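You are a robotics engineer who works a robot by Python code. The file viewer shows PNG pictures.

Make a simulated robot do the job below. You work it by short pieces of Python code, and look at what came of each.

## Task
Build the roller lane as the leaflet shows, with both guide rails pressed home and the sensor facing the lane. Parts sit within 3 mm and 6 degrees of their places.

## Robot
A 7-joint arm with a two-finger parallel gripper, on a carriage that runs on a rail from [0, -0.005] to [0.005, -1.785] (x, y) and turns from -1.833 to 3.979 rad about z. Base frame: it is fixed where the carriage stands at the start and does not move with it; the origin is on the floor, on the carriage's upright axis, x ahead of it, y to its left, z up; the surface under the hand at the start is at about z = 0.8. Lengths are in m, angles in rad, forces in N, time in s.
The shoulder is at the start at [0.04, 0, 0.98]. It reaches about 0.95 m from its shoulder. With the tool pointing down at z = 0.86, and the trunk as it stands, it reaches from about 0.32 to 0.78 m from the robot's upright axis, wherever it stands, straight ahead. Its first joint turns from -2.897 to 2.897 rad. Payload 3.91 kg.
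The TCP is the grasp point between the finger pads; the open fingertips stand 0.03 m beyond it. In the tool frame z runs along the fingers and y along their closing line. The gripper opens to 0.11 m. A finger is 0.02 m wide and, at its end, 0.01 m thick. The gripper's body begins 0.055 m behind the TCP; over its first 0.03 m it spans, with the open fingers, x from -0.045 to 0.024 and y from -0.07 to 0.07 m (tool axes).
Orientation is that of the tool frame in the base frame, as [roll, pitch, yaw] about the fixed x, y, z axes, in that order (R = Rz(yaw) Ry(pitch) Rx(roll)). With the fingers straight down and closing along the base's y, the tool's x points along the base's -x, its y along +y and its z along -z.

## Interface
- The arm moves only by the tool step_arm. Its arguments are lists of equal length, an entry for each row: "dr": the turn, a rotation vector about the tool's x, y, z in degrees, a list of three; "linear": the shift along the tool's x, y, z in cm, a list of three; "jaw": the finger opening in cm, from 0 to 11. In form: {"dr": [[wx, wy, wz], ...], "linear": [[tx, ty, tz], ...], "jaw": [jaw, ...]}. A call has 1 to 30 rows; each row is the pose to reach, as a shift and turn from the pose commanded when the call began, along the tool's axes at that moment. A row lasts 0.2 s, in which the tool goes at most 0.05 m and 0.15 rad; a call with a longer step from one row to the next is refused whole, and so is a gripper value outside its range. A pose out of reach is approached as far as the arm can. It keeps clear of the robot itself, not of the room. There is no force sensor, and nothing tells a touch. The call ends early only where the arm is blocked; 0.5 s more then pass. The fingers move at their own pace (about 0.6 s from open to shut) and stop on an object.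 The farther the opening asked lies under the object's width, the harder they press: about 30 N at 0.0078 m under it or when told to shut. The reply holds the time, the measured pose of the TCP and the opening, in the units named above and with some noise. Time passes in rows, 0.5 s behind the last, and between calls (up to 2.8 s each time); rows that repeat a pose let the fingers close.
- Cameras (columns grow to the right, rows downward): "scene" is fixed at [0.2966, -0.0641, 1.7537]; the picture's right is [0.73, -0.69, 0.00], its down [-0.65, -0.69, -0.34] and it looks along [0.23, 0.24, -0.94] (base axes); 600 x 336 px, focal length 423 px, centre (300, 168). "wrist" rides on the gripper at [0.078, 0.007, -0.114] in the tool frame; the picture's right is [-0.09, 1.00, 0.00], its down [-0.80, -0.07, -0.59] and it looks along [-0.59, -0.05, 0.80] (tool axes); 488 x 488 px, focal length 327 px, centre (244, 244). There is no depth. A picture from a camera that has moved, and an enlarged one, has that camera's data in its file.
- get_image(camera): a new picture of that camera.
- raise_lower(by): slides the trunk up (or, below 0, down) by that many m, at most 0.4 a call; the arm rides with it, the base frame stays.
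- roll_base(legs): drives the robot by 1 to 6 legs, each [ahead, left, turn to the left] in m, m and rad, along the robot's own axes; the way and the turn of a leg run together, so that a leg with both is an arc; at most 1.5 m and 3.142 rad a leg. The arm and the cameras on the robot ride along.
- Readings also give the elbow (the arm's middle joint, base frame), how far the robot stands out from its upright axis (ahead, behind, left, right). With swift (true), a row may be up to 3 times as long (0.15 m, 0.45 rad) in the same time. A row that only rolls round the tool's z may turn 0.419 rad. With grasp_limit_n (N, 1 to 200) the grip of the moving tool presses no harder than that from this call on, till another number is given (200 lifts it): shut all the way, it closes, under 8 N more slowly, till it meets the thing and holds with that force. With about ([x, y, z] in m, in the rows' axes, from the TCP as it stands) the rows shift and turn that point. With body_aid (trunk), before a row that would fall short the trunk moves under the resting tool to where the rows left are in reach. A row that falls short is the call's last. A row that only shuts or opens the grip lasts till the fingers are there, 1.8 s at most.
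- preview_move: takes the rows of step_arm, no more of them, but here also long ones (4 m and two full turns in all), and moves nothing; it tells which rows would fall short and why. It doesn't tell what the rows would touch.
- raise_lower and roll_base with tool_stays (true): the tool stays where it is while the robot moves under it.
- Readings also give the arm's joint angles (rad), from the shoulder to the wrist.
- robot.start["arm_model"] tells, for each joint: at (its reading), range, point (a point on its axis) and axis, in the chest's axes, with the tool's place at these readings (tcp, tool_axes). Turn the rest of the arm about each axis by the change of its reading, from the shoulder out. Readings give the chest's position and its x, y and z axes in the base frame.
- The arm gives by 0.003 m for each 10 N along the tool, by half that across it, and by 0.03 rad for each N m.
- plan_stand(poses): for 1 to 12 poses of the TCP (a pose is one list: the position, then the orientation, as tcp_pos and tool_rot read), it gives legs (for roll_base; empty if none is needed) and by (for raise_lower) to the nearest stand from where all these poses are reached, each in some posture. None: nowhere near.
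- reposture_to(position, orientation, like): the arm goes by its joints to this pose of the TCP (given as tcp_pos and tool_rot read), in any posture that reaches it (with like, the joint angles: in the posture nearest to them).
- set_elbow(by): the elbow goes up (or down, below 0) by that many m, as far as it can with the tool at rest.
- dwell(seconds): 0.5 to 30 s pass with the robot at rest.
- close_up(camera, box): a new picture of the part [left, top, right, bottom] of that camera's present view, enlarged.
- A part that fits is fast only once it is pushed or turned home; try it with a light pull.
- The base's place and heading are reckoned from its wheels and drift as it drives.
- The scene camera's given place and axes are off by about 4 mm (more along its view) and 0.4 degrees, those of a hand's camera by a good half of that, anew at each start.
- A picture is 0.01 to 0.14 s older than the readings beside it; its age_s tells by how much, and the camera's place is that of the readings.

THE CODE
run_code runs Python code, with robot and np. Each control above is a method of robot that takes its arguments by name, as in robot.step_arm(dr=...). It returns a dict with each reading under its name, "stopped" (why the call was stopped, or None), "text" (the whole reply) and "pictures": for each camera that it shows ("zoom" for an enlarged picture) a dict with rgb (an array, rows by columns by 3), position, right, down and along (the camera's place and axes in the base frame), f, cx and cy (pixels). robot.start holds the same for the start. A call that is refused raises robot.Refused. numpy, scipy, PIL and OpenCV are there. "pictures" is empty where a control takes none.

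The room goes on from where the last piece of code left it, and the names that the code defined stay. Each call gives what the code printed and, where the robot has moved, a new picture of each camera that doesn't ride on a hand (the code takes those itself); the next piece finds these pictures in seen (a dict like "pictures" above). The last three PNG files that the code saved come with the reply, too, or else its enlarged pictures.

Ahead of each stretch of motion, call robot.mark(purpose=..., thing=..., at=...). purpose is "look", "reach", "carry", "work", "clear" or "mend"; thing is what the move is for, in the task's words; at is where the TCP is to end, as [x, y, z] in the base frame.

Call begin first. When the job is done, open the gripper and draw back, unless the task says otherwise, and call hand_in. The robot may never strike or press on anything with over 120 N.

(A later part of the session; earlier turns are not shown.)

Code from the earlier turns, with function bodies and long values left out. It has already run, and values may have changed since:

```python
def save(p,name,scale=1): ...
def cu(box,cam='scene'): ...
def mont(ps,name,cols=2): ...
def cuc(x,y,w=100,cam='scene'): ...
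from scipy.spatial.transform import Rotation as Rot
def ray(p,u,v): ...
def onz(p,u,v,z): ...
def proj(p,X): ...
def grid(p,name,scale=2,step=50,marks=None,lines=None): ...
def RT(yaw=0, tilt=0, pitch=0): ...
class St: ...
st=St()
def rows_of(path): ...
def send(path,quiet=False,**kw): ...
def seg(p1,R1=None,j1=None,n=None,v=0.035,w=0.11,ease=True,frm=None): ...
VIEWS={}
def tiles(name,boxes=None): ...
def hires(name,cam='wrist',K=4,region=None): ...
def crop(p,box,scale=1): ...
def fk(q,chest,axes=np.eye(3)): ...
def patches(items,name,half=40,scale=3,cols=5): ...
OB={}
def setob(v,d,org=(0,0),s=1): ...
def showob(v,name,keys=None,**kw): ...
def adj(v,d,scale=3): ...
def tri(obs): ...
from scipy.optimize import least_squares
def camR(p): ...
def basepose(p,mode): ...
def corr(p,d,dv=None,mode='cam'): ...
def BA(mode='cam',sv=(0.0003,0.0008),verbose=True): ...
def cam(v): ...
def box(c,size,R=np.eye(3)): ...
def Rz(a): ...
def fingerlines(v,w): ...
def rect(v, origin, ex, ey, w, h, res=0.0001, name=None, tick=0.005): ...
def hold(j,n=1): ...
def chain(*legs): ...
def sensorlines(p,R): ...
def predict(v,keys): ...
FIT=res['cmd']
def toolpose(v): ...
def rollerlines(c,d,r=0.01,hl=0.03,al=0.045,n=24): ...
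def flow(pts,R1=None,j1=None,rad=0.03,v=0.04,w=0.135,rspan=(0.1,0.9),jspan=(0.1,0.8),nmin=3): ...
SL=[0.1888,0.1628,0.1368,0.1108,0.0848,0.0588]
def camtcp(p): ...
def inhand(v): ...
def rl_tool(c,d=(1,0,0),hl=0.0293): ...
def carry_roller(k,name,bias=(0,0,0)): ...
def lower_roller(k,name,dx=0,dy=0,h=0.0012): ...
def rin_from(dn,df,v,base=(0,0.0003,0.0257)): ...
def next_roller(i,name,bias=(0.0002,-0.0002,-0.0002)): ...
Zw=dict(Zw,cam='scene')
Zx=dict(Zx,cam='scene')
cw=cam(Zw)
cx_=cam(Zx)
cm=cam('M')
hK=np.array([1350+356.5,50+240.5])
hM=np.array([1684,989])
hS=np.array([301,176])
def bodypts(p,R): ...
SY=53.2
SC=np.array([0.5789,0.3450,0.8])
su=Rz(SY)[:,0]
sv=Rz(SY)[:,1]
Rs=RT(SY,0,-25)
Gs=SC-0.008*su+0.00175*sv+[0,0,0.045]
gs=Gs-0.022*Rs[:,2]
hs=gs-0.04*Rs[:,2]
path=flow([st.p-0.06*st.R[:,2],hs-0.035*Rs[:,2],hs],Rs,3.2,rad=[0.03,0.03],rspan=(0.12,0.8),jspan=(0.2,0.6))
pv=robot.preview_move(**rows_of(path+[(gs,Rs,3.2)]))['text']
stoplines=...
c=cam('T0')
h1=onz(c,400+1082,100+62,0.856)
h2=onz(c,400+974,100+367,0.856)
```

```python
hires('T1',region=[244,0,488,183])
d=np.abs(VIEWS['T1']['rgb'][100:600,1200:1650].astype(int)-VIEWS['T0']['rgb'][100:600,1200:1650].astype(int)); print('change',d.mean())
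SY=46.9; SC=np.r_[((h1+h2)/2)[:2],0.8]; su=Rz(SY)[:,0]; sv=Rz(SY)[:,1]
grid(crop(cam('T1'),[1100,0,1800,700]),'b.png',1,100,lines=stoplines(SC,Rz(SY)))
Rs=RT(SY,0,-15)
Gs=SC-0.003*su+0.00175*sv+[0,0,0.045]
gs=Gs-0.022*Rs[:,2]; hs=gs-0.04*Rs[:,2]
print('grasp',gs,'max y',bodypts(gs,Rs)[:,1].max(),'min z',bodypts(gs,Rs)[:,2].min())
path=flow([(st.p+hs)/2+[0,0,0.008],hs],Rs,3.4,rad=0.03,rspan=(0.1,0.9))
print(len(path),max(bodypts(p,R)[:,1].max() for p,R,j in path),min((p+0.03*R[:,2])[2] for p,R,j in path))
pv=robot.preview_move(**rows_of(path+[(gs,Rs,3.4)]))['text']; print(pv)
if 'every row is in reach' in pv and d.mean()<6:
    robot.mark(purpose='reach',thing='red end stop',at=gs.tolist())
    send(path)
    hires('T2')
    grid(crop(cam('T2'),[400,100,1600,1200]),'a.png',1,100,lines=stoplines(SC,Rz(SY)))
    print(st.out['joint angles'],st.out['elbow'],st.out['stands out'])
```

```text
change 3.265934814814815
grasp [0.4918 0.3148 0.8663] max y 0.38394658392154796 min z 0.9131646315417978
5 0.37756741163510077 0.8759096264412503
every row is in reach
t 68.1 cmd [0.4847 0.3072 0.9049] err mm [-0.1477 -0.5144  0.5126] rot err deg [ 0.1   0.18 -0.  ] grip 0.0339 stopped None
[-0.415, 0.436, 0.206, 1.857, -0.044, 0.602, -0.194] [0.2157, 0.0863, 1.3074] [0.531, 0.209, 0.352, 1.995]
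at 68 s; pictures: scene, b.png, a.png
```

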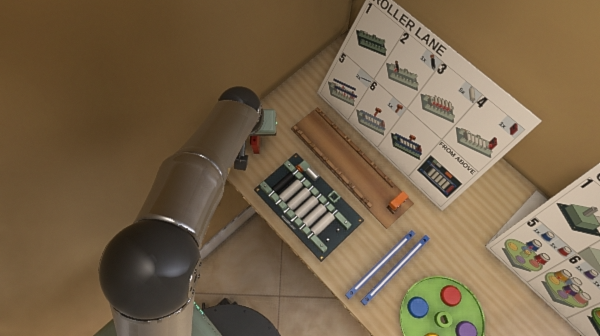

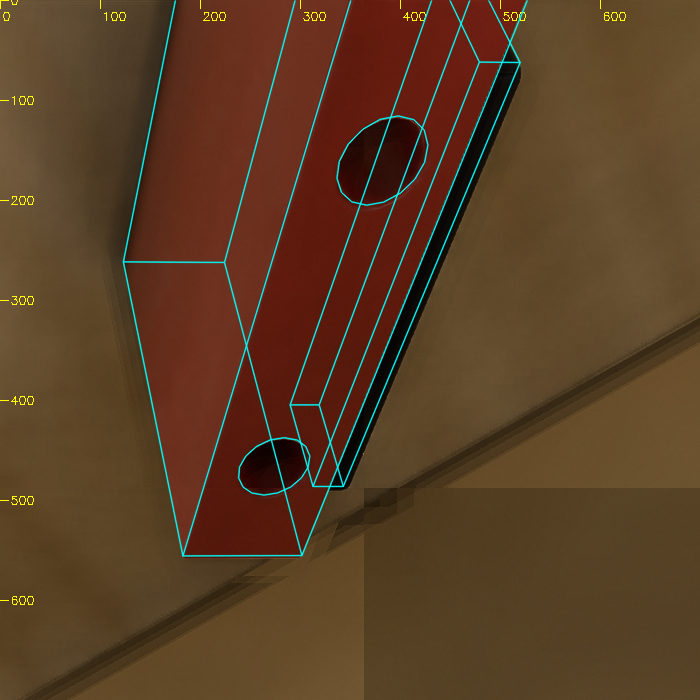

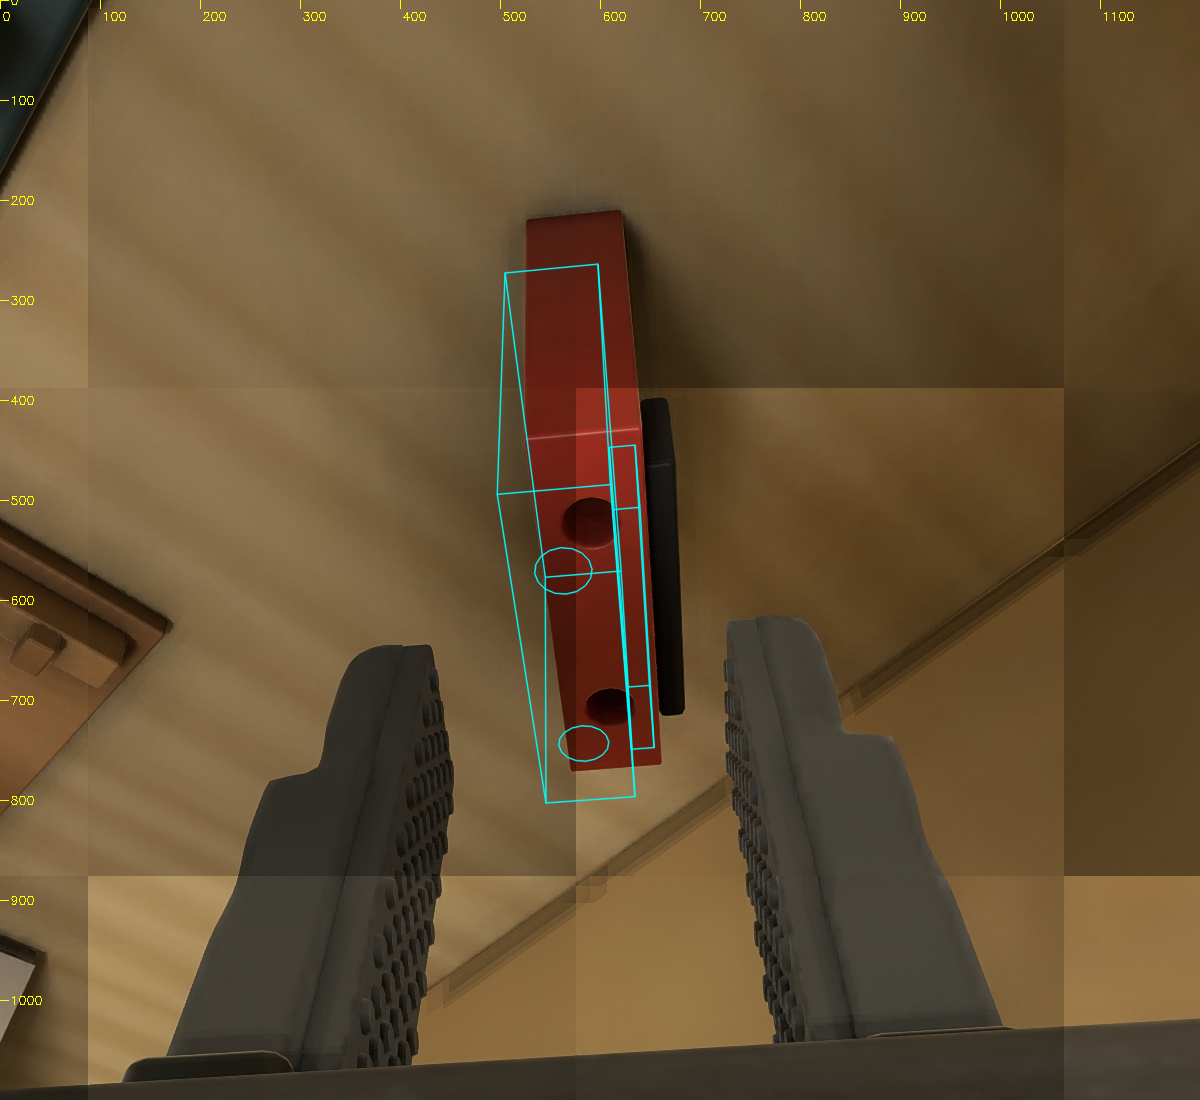

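```python
c=cam('T2')
print('tray corner',onz(c,400+170,100+625,0.8055))
h1=onz(c,400+591,100+523,0.856); h2=onz(c,400+610,100+706,0.856); print(h1,h2,np.linalg.norm(h2-h1),np.degrees(np.arctan2(*(h2-h1)[[1,0]])))
hires('T3',region=[122,0,366,244])
SY=np.degrees(np.arctan2(*(h2-h1)[[1,0]])); SC=np.r_[((h1+h2)/2)[:2],0.8]
grid(crop(cam('T3'),[800,250,1300,950]),'a.png',2,100,lines=stoplines(SC,Rz(SY)))
Zs=dict(cu([220,115,300,160]),cam='scene'); grid(cam(Zs),'b.png',2,50,lines=stoplines(SC,Rz(SY)))
```

```text
tray corner [0.5741 0.2881 0.8055]
[0.4802 0.3059 0.856 ] [0.5017 0.3293 0.856 ] 0.031813914071799794 47.33982751057823
at 68 s; pictures: a.png, b.png
```

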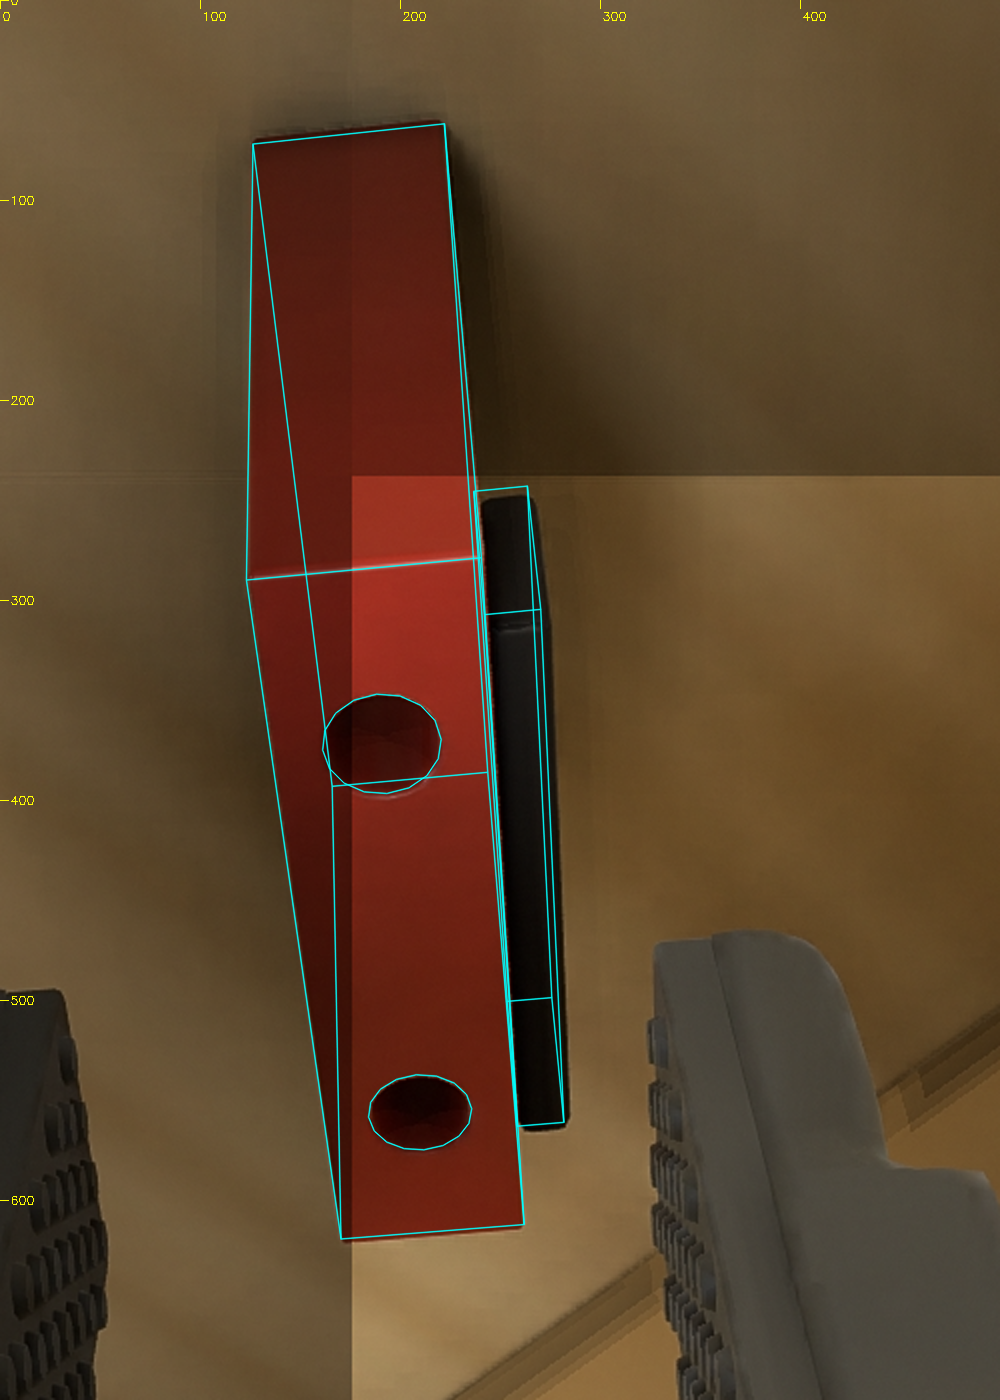

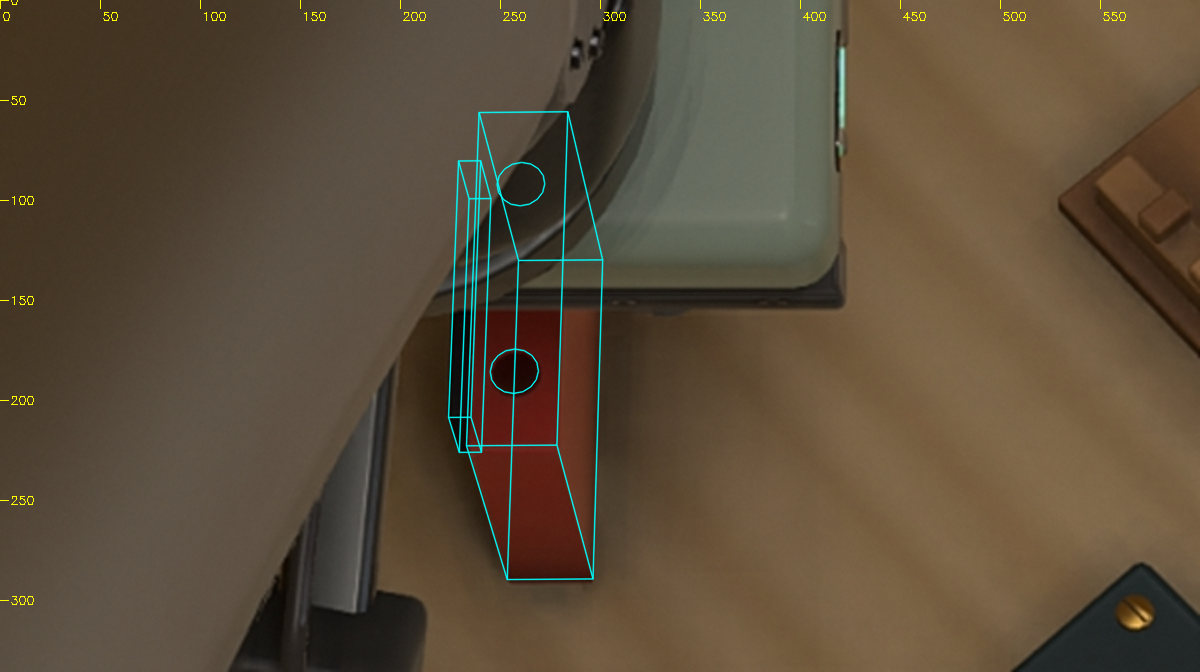

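```python
su=Rz(SY)[:,0]; sv=Rz(SY)[:,1]
Rs=RT(SY,0,-15)
Gs=SC-0.003*su+0.0017*sv+[0,0,0.045]
gs=Gs-0.022*Rs[:,2]; hs=gs-0.028*Rs[:,2]
robot.mark(purpose='reach',thing='red end stop',at=gs.tolist())
send(seg(hs,Rs,3.4,n=2))
hires('T4',region=[122,0,366,244])
grid(crop(cam('T4'),[800,250,1300,950]),'a.png',2,100,lines=stoplines(SC,Rz(SY)))
```

```text
t 69.0 cmd [0.4789 0.307  0.8933] err mm [-0.0032  0.0832 -0.9963] rot err deg [0.02 0.18 0.17] grip 0.0339 stopped None
at 69 s; pictures: scene, a.png
```

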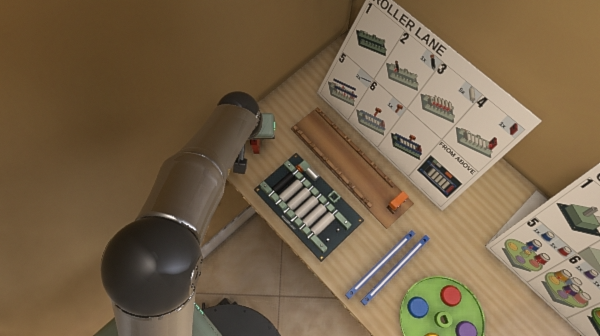

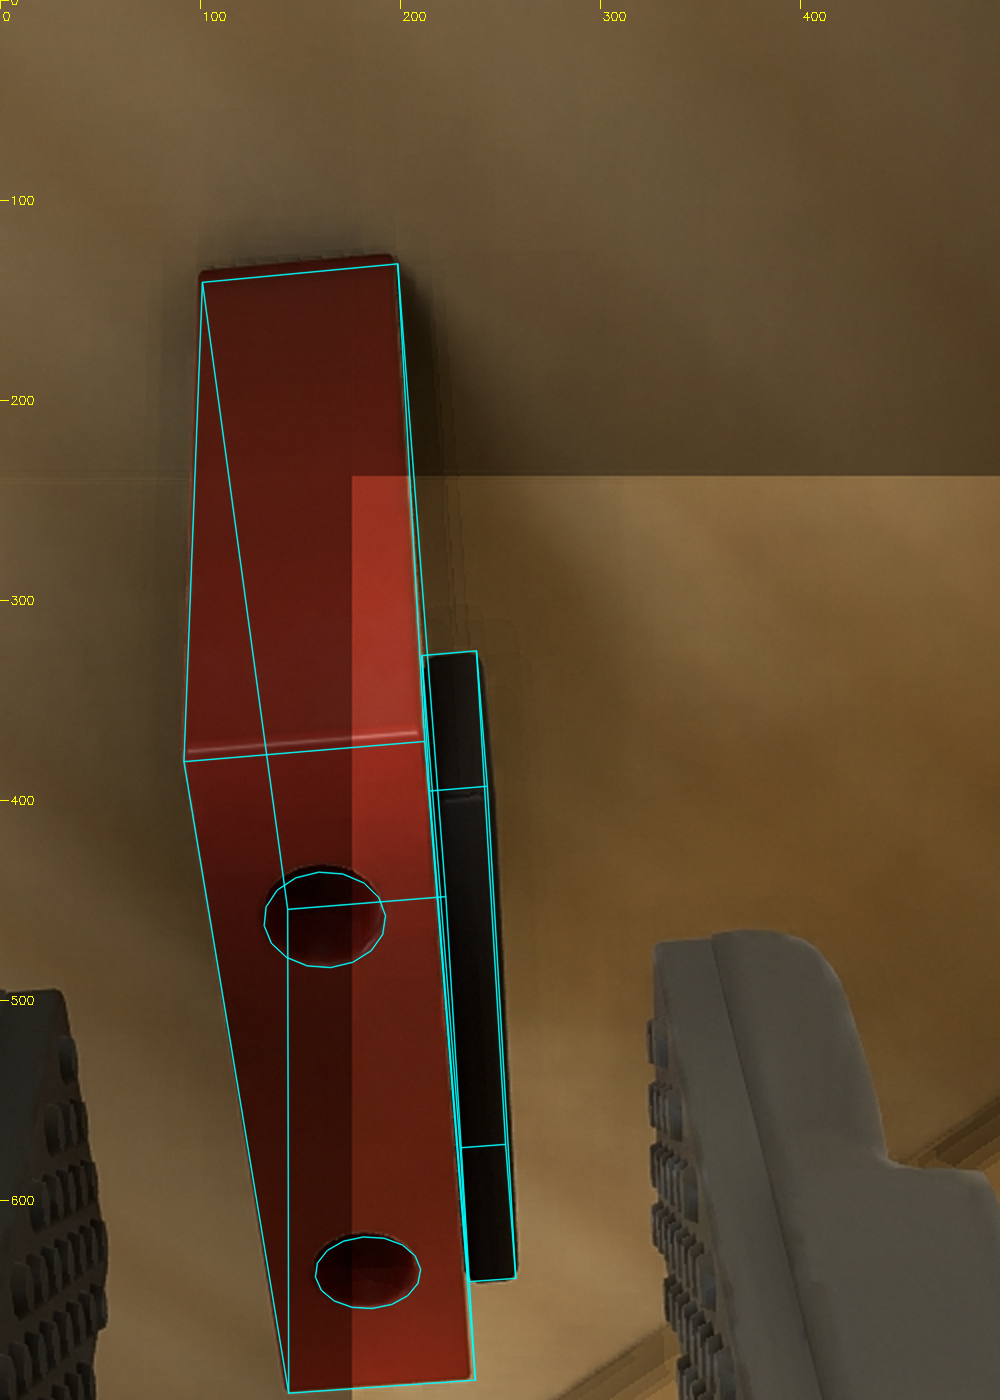

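```python
send(seg(gs,Rs,3.0,n=3))
send(hold(0.8),grasp_limit_n=30)
hires('T5',region=[122,0,366,305])
grid(crop(cam('T5'),[750,350,1300,1150]),'a.png',2,100,lines=stoplines(SC,Rz(SY)))
```

```text
t 70.3 cmd [0.4838 0.3123 0.8663] err mm [-0.9141 -0.7461 -0.6504] rot err deg [-0.18  0.04  0.05] grip 0.0303 stopped None
t 70.8 cmd [0.4838 0.3123 0.8663] err mm [-0.9141 -0.6461 -0.6504] rot err deg [-0.18  0.04  0.05] grip 0.0171 stopped None
at 71 s; pictures: scene, a.png
```

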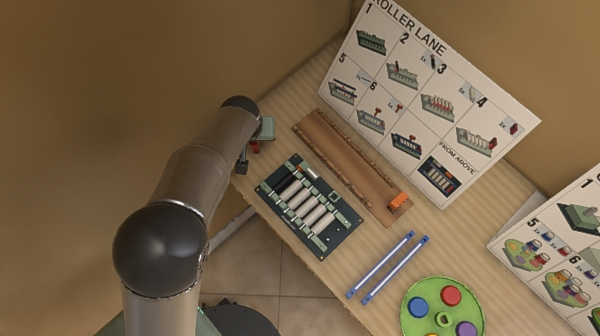

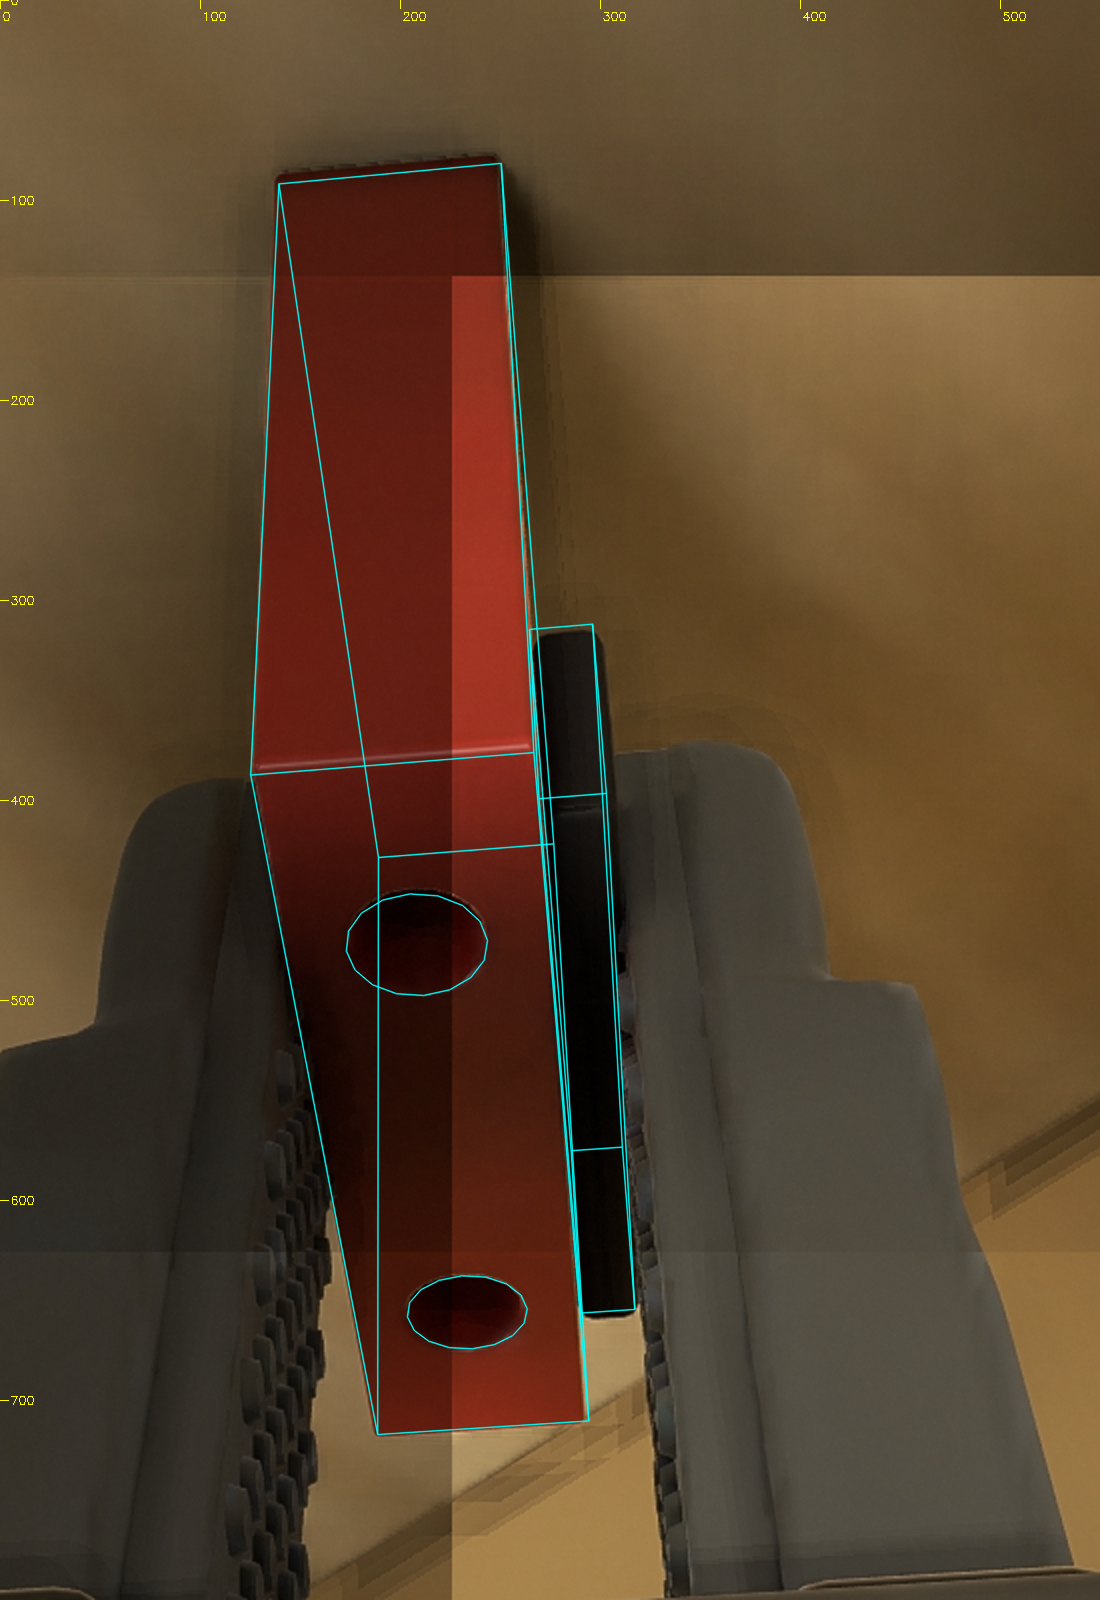

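```python
stop_in=(st.R.T@(SC-0.0003*su-st.p), st.R.T@Rz(SY)); print(stop_in)
new=[('R1',['pd','qn','qf','wn']),('R2',['pd','qn','wn']),('Q2',['qn','qf']),('I',['pb','sSW','wb1']),('J',['pb','sSW','wb1']),('N',['pb','pa','sSW','wb1']),('M',['pb','sSW']),('O1',['pa','sSW']),('Q1',['qf','pa'])]
for v,ks in new: predict(v,ks)
patches([(v+' '+k,VIEWS[v],OB[(v,k)]) for v,ks in new for k in ks],'a.png')
```

```text
(array([ 0.009 , -0.0017,  0.0662]), array([[-0.9659, -0.    , -0.2588],
       [ 0.    ,  1.    , -0.    ],
       [ 0.2588,  0.    , -0.9659]]))
at 71 s; pictures: a.png
```

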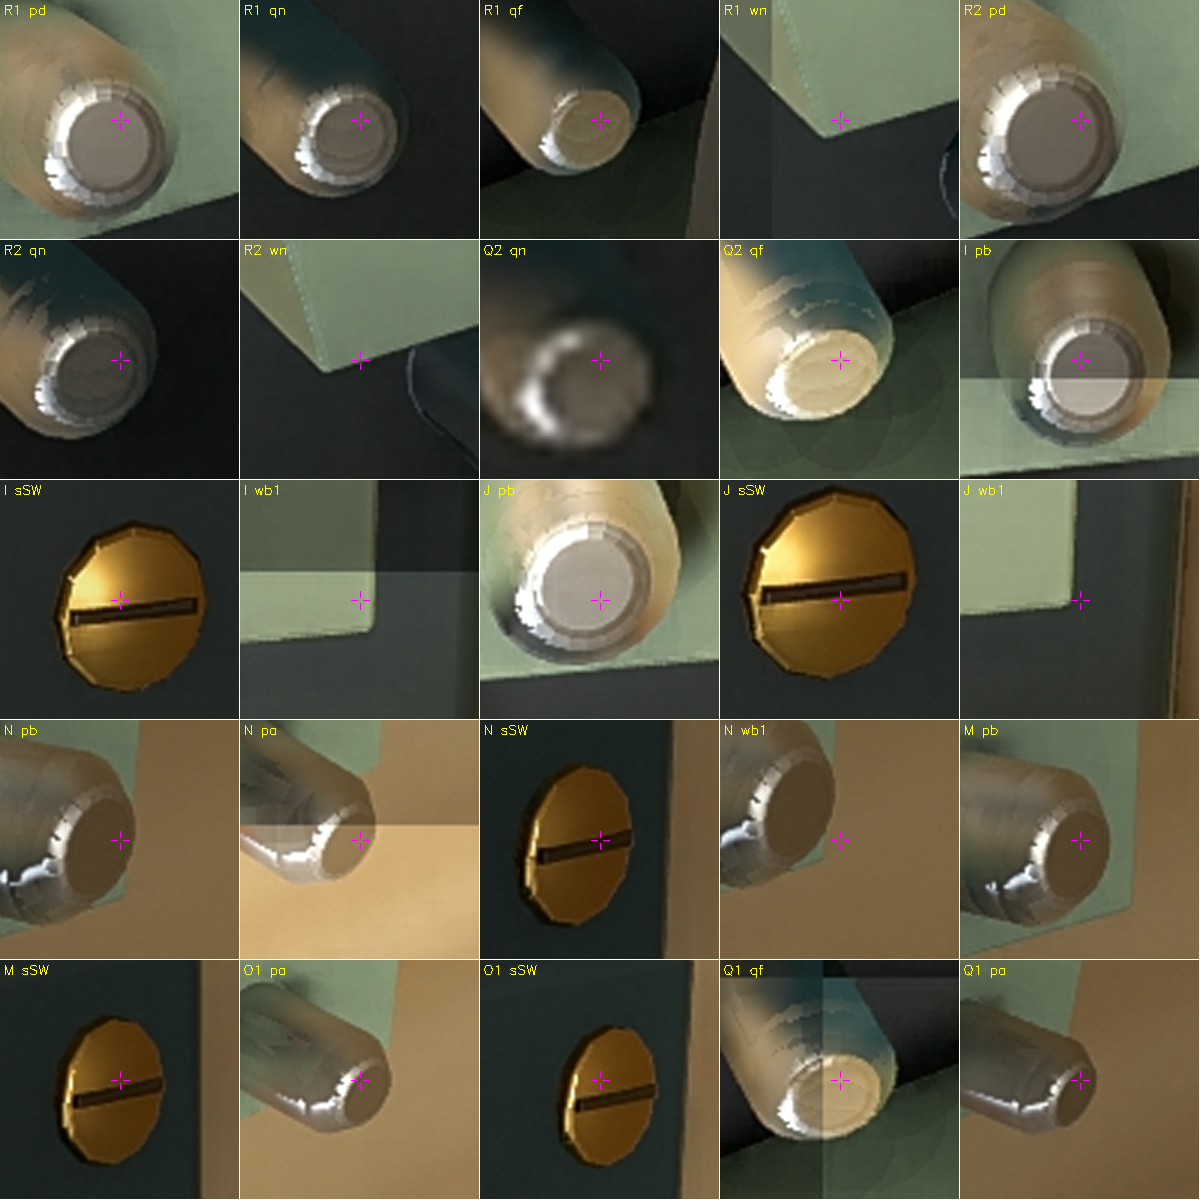

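```python
adj('R1',dict(pd=(-11,22),qn=(-8,17),qf=(-8,9),wn=(-15,17))); adj('R2',dict(pd=(-28,15),qn=(-23,14),wn=(-33,12)))
adj('Q2',dict(qn=(-10,25),qf=(-10,13))); adj('I',dict(pb=(10,13),sSW=(13,12),wb1=(13,31))); adj('J',dict(pb=(-13,-17),sSW=(-5,-12),wb1=(-7,5)))
adj('N',dict(pb=(-22,7),pa=(-14,6),sSW=(-15,7),wb1=(-16,22))); adj('M',dict(pb=(-4,10),sSW=(-2,13))); adj('O1',dict(pa=(6,13),sSW=(14,18))); adj('Q1',dict(qf=(-5,16),pa=(-4,11)))
FITold=FIT
FIT=BA('cmd',sv=(0.0005,0.001))
for k in 'pa pb pc pd qn qf k1 k2 k3 k4 wn wf wa1 wa2 wb1 sSE sNE sSW sNW t1 t3'.split(): print(k,FIT['X'][k].round(4),((FIT['X'][k]-FITold['X'][k])*1000).round(2))
grid(crop(inhand('T5'),[750,350,1300,1150]),'a.png',2,100,lines=stoplines(*stop_in))
```

```text
cmd cost 33.4 mount [ 0.0212 -0.3596  1.1415] [ 0.3311 -0.3964 -0.1576] scene [-2.0417 -3.0197 -2.4612] [ 0.101  -0.6819 -0.224 ]
  A [-0.09  0.12  0.08] [0.008 0.003 0.048] rms 0.59
  B [-0.23  0.24 -0.33] [-0.02  -0.018 -0.037] rms 0.42
  C [-0.15  0.    0.04] [ 0.019 -0.023  0.027] rms 0.55
  D [ 0.23 -0.04  0.05] [ 0.004  0.009 -0.   ] rms 0.38
  E [ 0.14 -0.16  0.21] [ 0.006  0.02  -0.049] rms 0.36
  I [-0.29 -0.24  0.15] [-0.001 -0.011 -0.005] rms 0.29
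  J [0.38 0.65 0.25] [-0.019  0.006  0.003] rms 0.22
  M [-0.15 -0.04 -0.04] [ 0.012 -0.002  0.005] rms 0.44
  N [0.36 0.1  0.01] [-0.003  0.007  0.018] rms 0.2
  O1 [-0.68 -0.22 -0.23] [ 0.011 -0.02  -0.031] rms 0.5
  Q1 [-0.08 -0.22 -0.01] [ 0.006 -0.003  0.008] rms 0.1
  Q2 [ 0.08 -0.16 -0.18] [0.001 0.001 0.001] rms 0.32
  R1 [ 0.04 -0.05 -0.15] [-0.006 -0.002 -0.   ] rms 0.27
  R2 [0.35 0.09 0.23] [-0.001  0.012 -0.   ] rms 0.2
pa [0.5008 0.2087 0.8475] [ 0.22 -0.05 -0.76]
pb [0.4267 0.2086 0.8475] [ 0.01 -0.13 -0.76]
pc [0.5012 0.0247 0.8475] [ 0.21 -0.28 -0.75]
pd [0.4271 0.0245 0.8475] [ 0.19 -0.27 -0.73]
qn [0.4481 0.0256 0.8284] [ 0.26 -0.28 -0.76]
qf [0.48   0.0257 0.8284] [ 0.16 -0.24 -0.81]
k1 [0.5176 0.0763 0.8243] [ 0.24 -0.24 -0.71]
k2 [0.5175 0.0973 0.8243] [ 0.25 -0.2  -0.72]
k3 [0.5384 0.0973 0.8243] [ 0.27 -0.2  -0.72]
k4 [0.5384 0.0764 0.8243] [ 0.28 -0.23 -0.72]
wn [0.4332 0.0128 0.8382] [ 0.08 -0.41 -0.69]
wf [0.5071 0.0129 0.8382] [ 0.22 -0.31 -0.68]
wa1 [0.5065 0.2209 0.8382] [ 0.25 -0.11 -0.67]
wa2 [0.4947 0.2207 0.8382] [ 0.23 -0.11 -0.67]
wb1 [0.4327 0.2206 0.8382] [ 0.63 -0.02 -0.64]
sSE [0.4131 0.0086 0.8073] [ 0.17 -0.31 -0.71]
sNE [0.5361 0.0089 0.8073] [ 0.26 -0.29 -0.71]
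sSW [0.4128 0.2246 0.8073] [ 0.11  0.   -0.72]
sNW [0.5357 0.2249 0.8073] [ 0.27 -0.05 -0.71]
t1 [ 0.601  -0.0327  0.8202] [ 0.25 -0.34 -0.52]
t3 [ 0.6236 -0.0116  0.8202] [ 0.28 -0.32 -0.52]
at 71 s; pictures: a.png
```

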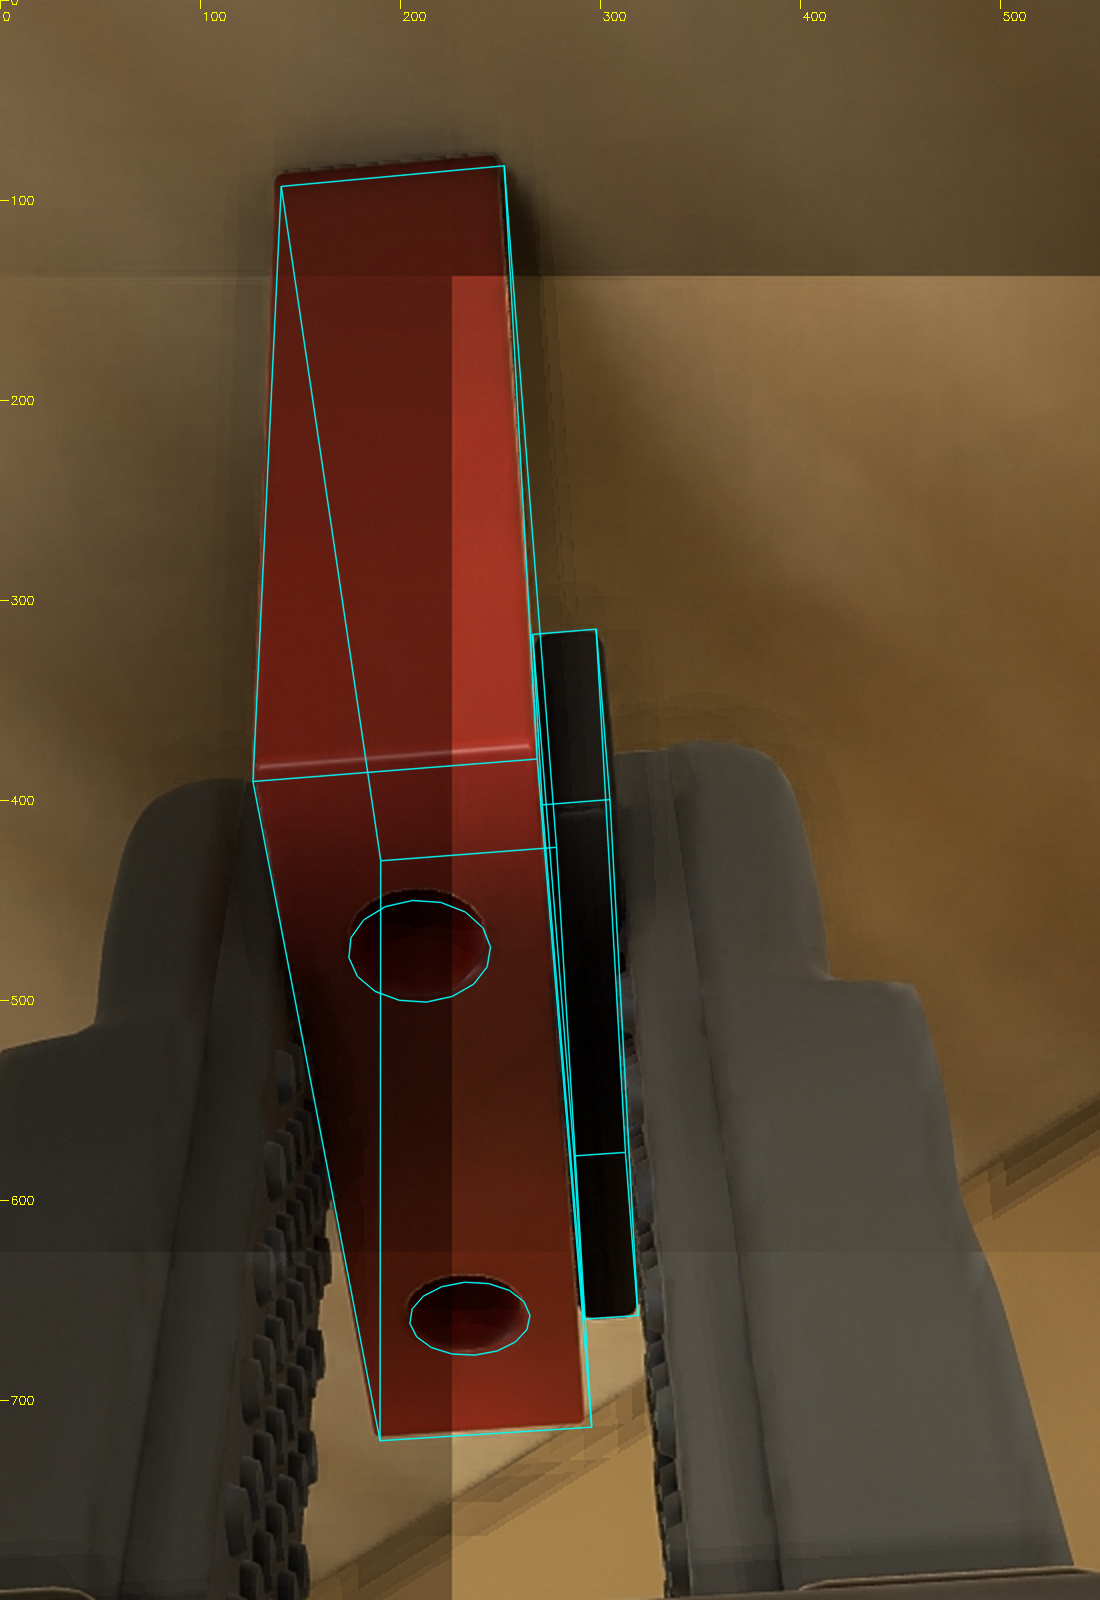

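```python
def fitpose(c,model,uv,p0,Rm,sp=0.002,sr=0.005):
    model=np.array(model,float); uv=np.array(uv,float)
    def f(x):
        R=Rm@Rot.from_rotvec(x[3:]).as_matrix()
        return np.r_[(proj(c,p0+x[:3]+model@R.T)-uv).ravel(),x[:3]/sp,x[3:]/sr]
    s=least_squares(f,np.zeros(6),x_scale=0.001)
    print('fit shift mm',(s.x[:3]*1000).round(2),'rot deg',np.degrees(s.x[3:]).round(2),'res',s.fun[:-6].round(1))
    return p0+s.x[:3],Rm@Rot.from_rotvec(s.x[3:]).as_matrix()
SM=[(-0.016,0,0.056),(0.016,0,0.056),(-0.0288,-0.007,0),(-0.0288,0.007,0),(-0.0288,-0.007,0.056),(-0.0288,0.007,0.056),(0.0288,-0.007,0.056),(0.0288,0.007,0.056)]
uv=np.array([(208,470),(233,655.5),(137.5,87),(249.5,77),(126,384),(266,372),(188,718.5),(293,711.5)])+[750,350]
stop_in=fitpose(inhand('T5'),SM,uv,*stop_in)
X=FIT['X']; QC=(X['qn']+X['qf'])/2; print(QC)
LYAW=0.1
def tool_for(cpos,Rw,part):
    R=Rw@part[1].T; return np.array(cpos)-R@part[0],R
ph,Rq=tool_for([QC[0],QC[1],0.8345],Rz(LYAW),stop_in)
pf,_=tool_for([QC[0],QC[1],0.806],Rz(LYAW),stop_in)
path=flow([st.p+[-0.002,-0.004,0.07],[ph[0],ph[1],0.932],ph],Rq,rad=[0.02,0.014],rspan=(0.14,0.8))
for p,R,j in path: print(p,(p+R@stop_in[0]),bodypts(p,R)[:,1].max().round(3))
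pv=robot.preview_move(**rows_of(path+[(pf,Rq,0.8)]))['text']; print(pv)
```

```text
fit shift mm [ 0.36 -0.37  0.37] rot deg [-0.18 -0.03 -0.16] res [ 0.1  1.3 -0.2  0.1  0.3  0.3 -0.1  0.1 -1.4 -0.8  0.9 -0.1 -0.1 -0.6  0.6 -0.4]
[0.4641 0.0257 0.8284]
[0.4835 0.3117 0.8782] [0.4905 0.3162 0.8115] 0.381
[0.4828 0.3102 0.9034] [0.4898 0.3148 0.8367] 0.379
[0.4806 0.2948 0.9354] [0.4879 0.299  0.8687] 0.365
[0.477  0.2558 0.9355] [0.4847 0.259  0.8688] 0.329
[0.4737 0.2207 0.9349] [0.4818 0.2229 0.8682] 0.296
[0.4707 0.1875 0.9344] [0.479  0.1887 0.8677] 0.263
[0.4676 0.1536 0.9339] [0.4759 0.1537 0.8672] 0.228
[0.4641 0.1158 0.9333] [0.4724 0.1148 0.8666] 0.188
[0.4605 0.0763 0.9327] [0.4686 0.0745 0.866 ] 0.146
[0.4569 0.0375 0.9318] [0.465  0.0357 0.8651] 0.107
[0.456  0.0275 0.9127] [0.4641 0.0257 0.846 ] 0.097
[0.456  0.0275 0.9012] [0.4641 0.0257 0.8345] 0.097
every row is in reach
at 71 s; pictures: scene
```

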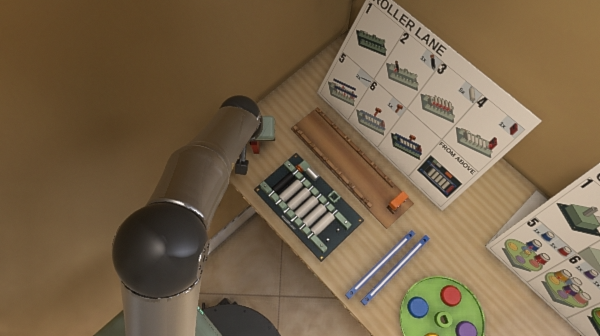

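```python
ph,Rq=tool_for([QC[0],QC[1],0.8415],Rz(LYAW),stop_in)
path=flow([st.p+[-0.002,-0.004,0.07],[ph[0],ph[1],0.936],ph],Rq,rad=[0.02,0.016],rspan=(0.14,0.8))
robot.mark(purpose='carry',thing='red end stop',at=pf.tolist())
send(path)
hires('U0')
def lanelines():
    L=[]; X=FIT['X']
    for a_,b_ in (('pb','pd'),('pa','pc')):
        ys=[0.2207]+[y-0.0002+s*0.0065 for y in SL for s in (1,-1)]+[0.0128]
        for a,b in zip(ys[::2],ys[1::2]):
            y=(a+b)/2; x=np.interp(y,[X[b_][1],X[a_][1]],[X[b_][0],X[a_][0]]); L+=box([x,y,0.8382],[0.012,abs(a-b),0])
    for k in ('pa','pb','pc','pd','qn','qf'):
        ring=[X[k]+0.0018*np.array([np.cos(q),np.sin(q),0]) for q in np.linspace(0,2*np.pi,13)]; L+=list(zip(ring[:-1],ring[1:]))
    return L
grid(crop(cam('U0'),[500,200,1600,1200]),'a.png',1,100,lines=stoplines(st.p+st.R@stop_in[0],st.R@stop_in[1])+lanelines())
ks=['pd','sSE','wn','sNE','k1','k2']; predict('U0',ks); showob('U0','b.png')
```

```text
t 73.7 cmd [0.456  0.0275 0.9082] err mm [-1.1581 -1.69   -0.6069] rot err deg [ 0.13 -0.04  0.08] grip 0.0171 stopped None
at 74 s; pictures: scene, a.png, b.png
```

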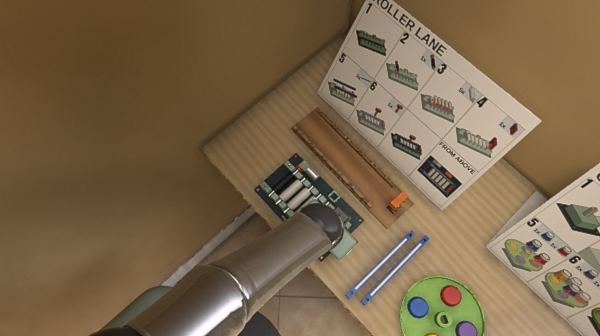

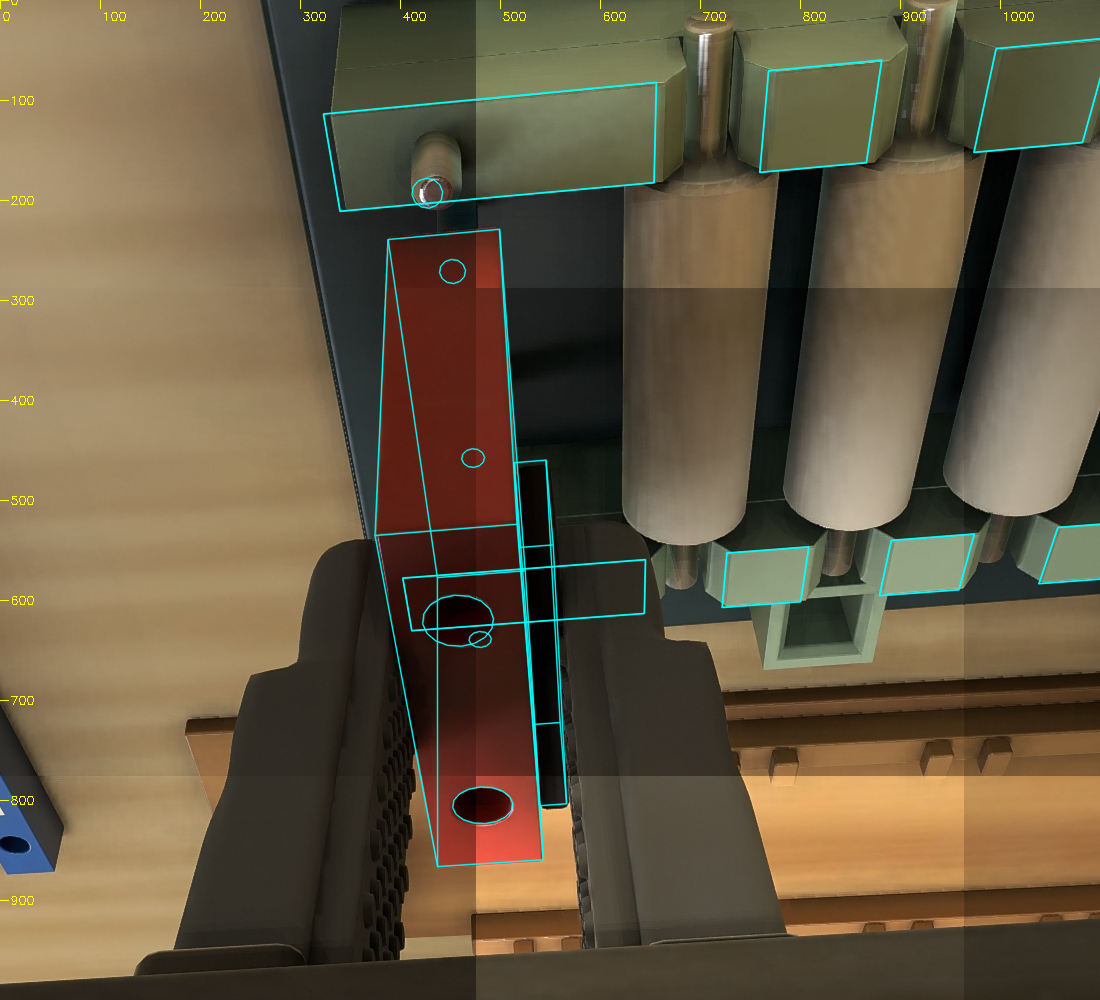

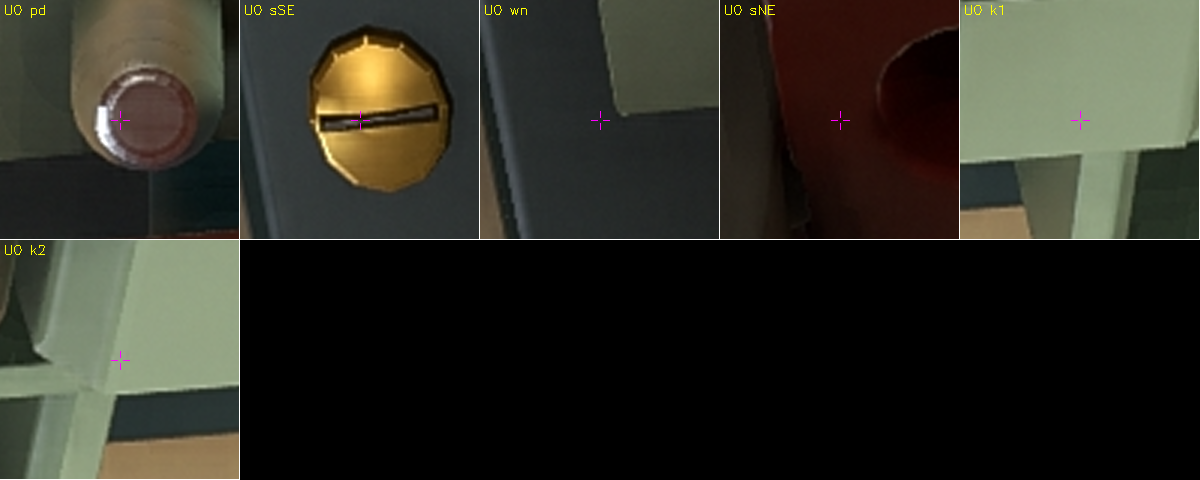

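```python
for k in ('sNE','k1','k2'): del OB[('U0',k)]
adj('U0',dict(pd=(29,-2),sSE=(19,-2),wn=(20,-5)))
OB[('U0','k4')]=np.array([500+765.5,200+669.]); OB[('U0','k3')]=np.array([500+873.,200+661.5])
def pnp(v,sp=0.001,sr=0.002):
    p=VIEWS[v]; ks=[k for vv,k in OB if vv==v and k in FIT['X']]
    Xs=np.array([FIT['X'][k] for k in ks]); uv=np.array([OB[(v,k)] for k in ks]); p0,Ra=p['cmd']
    def mk(x):
        q=dict(p); q['cmd']=(p0+x[:3],Rot.from_rotvec(x[3:]).as_matrix()@Ra); return q
    f=lambda x: np.r_[(proj(corr(mk(x),FIT['m'],None,'cmd'),Xs)-uv).ravel(),x[:3]/sp,x[3:]/sr]
    s=least_squares(f,np.zeros(6),x_scale=0.001)
    print(v,'true-cmd mm',(s.x[:3]*1000).round(2),'deg',np.degrees(s.x[3:]).round(2),'res',s.fun[:-6].round(1))
    q=mk(s.x); c=corr(q,FIT['m'],None,'cmd'); c['fixed']=True
    return q['cmd'][0],q['cmd'][1],c
tp,tR,c=pnp('U0')
foot=tp+tR@stop_in[0]; Rw=tR@stop_in[1]; print(foot,(foot-QC)*1000,np.degrees(Rot.from_matrix(Rw).as_rotvec()))
showob('U0','b.png')
```

```text
U0 true-cmd mm [-0.23 -0.97  0.48] deg [ 0.08 -0.04  0.07] res [-1.7 -0.4  0.8 -0.1  0.7  0.5 -0.8  0.2  1.2 -0.1]
[0.4639 0.0248 0.842 ] [-0.1789 -0.8623 13.5656] [ 0.0817 -0.0441  0.167 ]
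at 74 s; pictures: b.png
```

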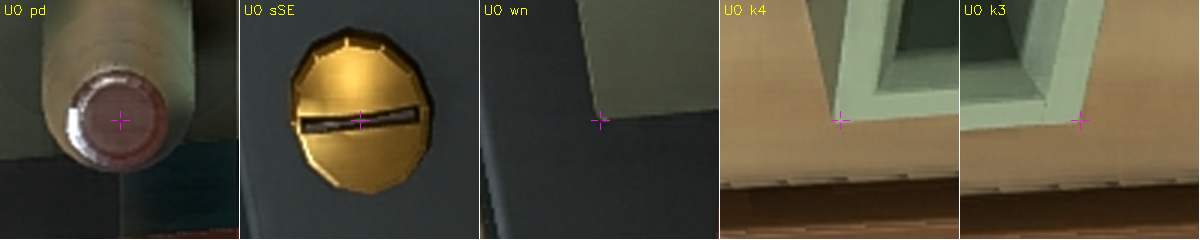

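```python
tgt=st.p+np.array([0.0001,0.0006,-0.0115])
send(seg(tgt,n=2))
hires('U1',region=[122,0,366,305])
ks=['pd','sSE','wn','k3','k4']; predict('U1',ks); showob('U1','b.png')
```

```text
t 74.4 cmd [0.4561 0.0281 0.8967] err mm [-0.0581 -0.09   -0.8069] rot err deg [ 0.13 -0.04  0.08] grip 0.0171 stopped None
at 74 s; pictures: scene, b.png
```

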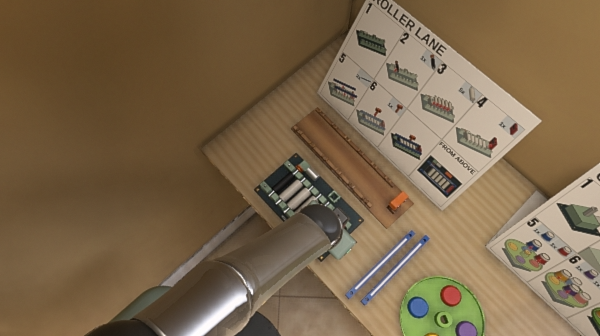

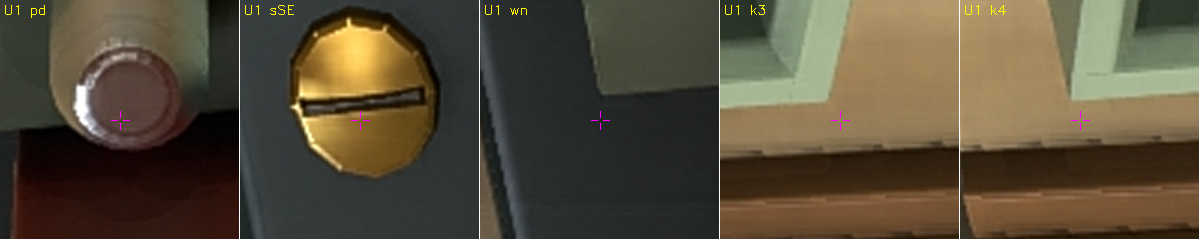

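```python
adj('U1',dict(pd=(11,-22),sSE=(3,-19),wn=(3,-24),k3=(-11,-19),k4=(-7,-20)))
tp,tR,c=pnp('U1')
foot=tp+tR@stop_in[0]; Rw=tR@stop_in[1]; print(foot,(foot-QC)*1000,np.degrees(Rot.from_matrix(Rw).as_rotvec()))
```

```text
U1 true-cmd mm [ 0.07 -0.22  1.43] deg [ 0.11 -0.06  0.16] res [-1.9 -0.4  0.7 -0.   0.7  0.5  0.9 -0.1  0.1  0.2]
[0.4643 0.0262 0.8314] [0.2447 0.5342 3.0194] [ 0.1136 -0.0608  0.2577]
at 74 s; pictures: none, as the robot has not moved
```

```python
p1=st.p+np.array([-0.0002,-0.0004,-0.003]); p2=p1.copy(); p2[2]=pf[2]-0.002
send(chain(dict(p1=p1,n=1),dict(p1=p2,n=5)))
hires('U2',region=[122,0,366,305])
ks=['pd','wn','k3','k4']; predict('U2',ks); showob('U2','b.png')
grid(crop(cam('U2'),[500,200,1600,1200]),'a.png',1,100,lines=stoplines(st.p+st.R@stop_in[0],st.R@stop_in[1])+lanelines())
```

```text
t 75.8 cmd [0.4559 0.0277 0.8707] err mm [-1.0581  0.71    0.8931] rot err deg [ 0.13 -0.04  0.14] grip 0.0171 stopped None
at 76 s; pictures: scene, b.png, a.png
```

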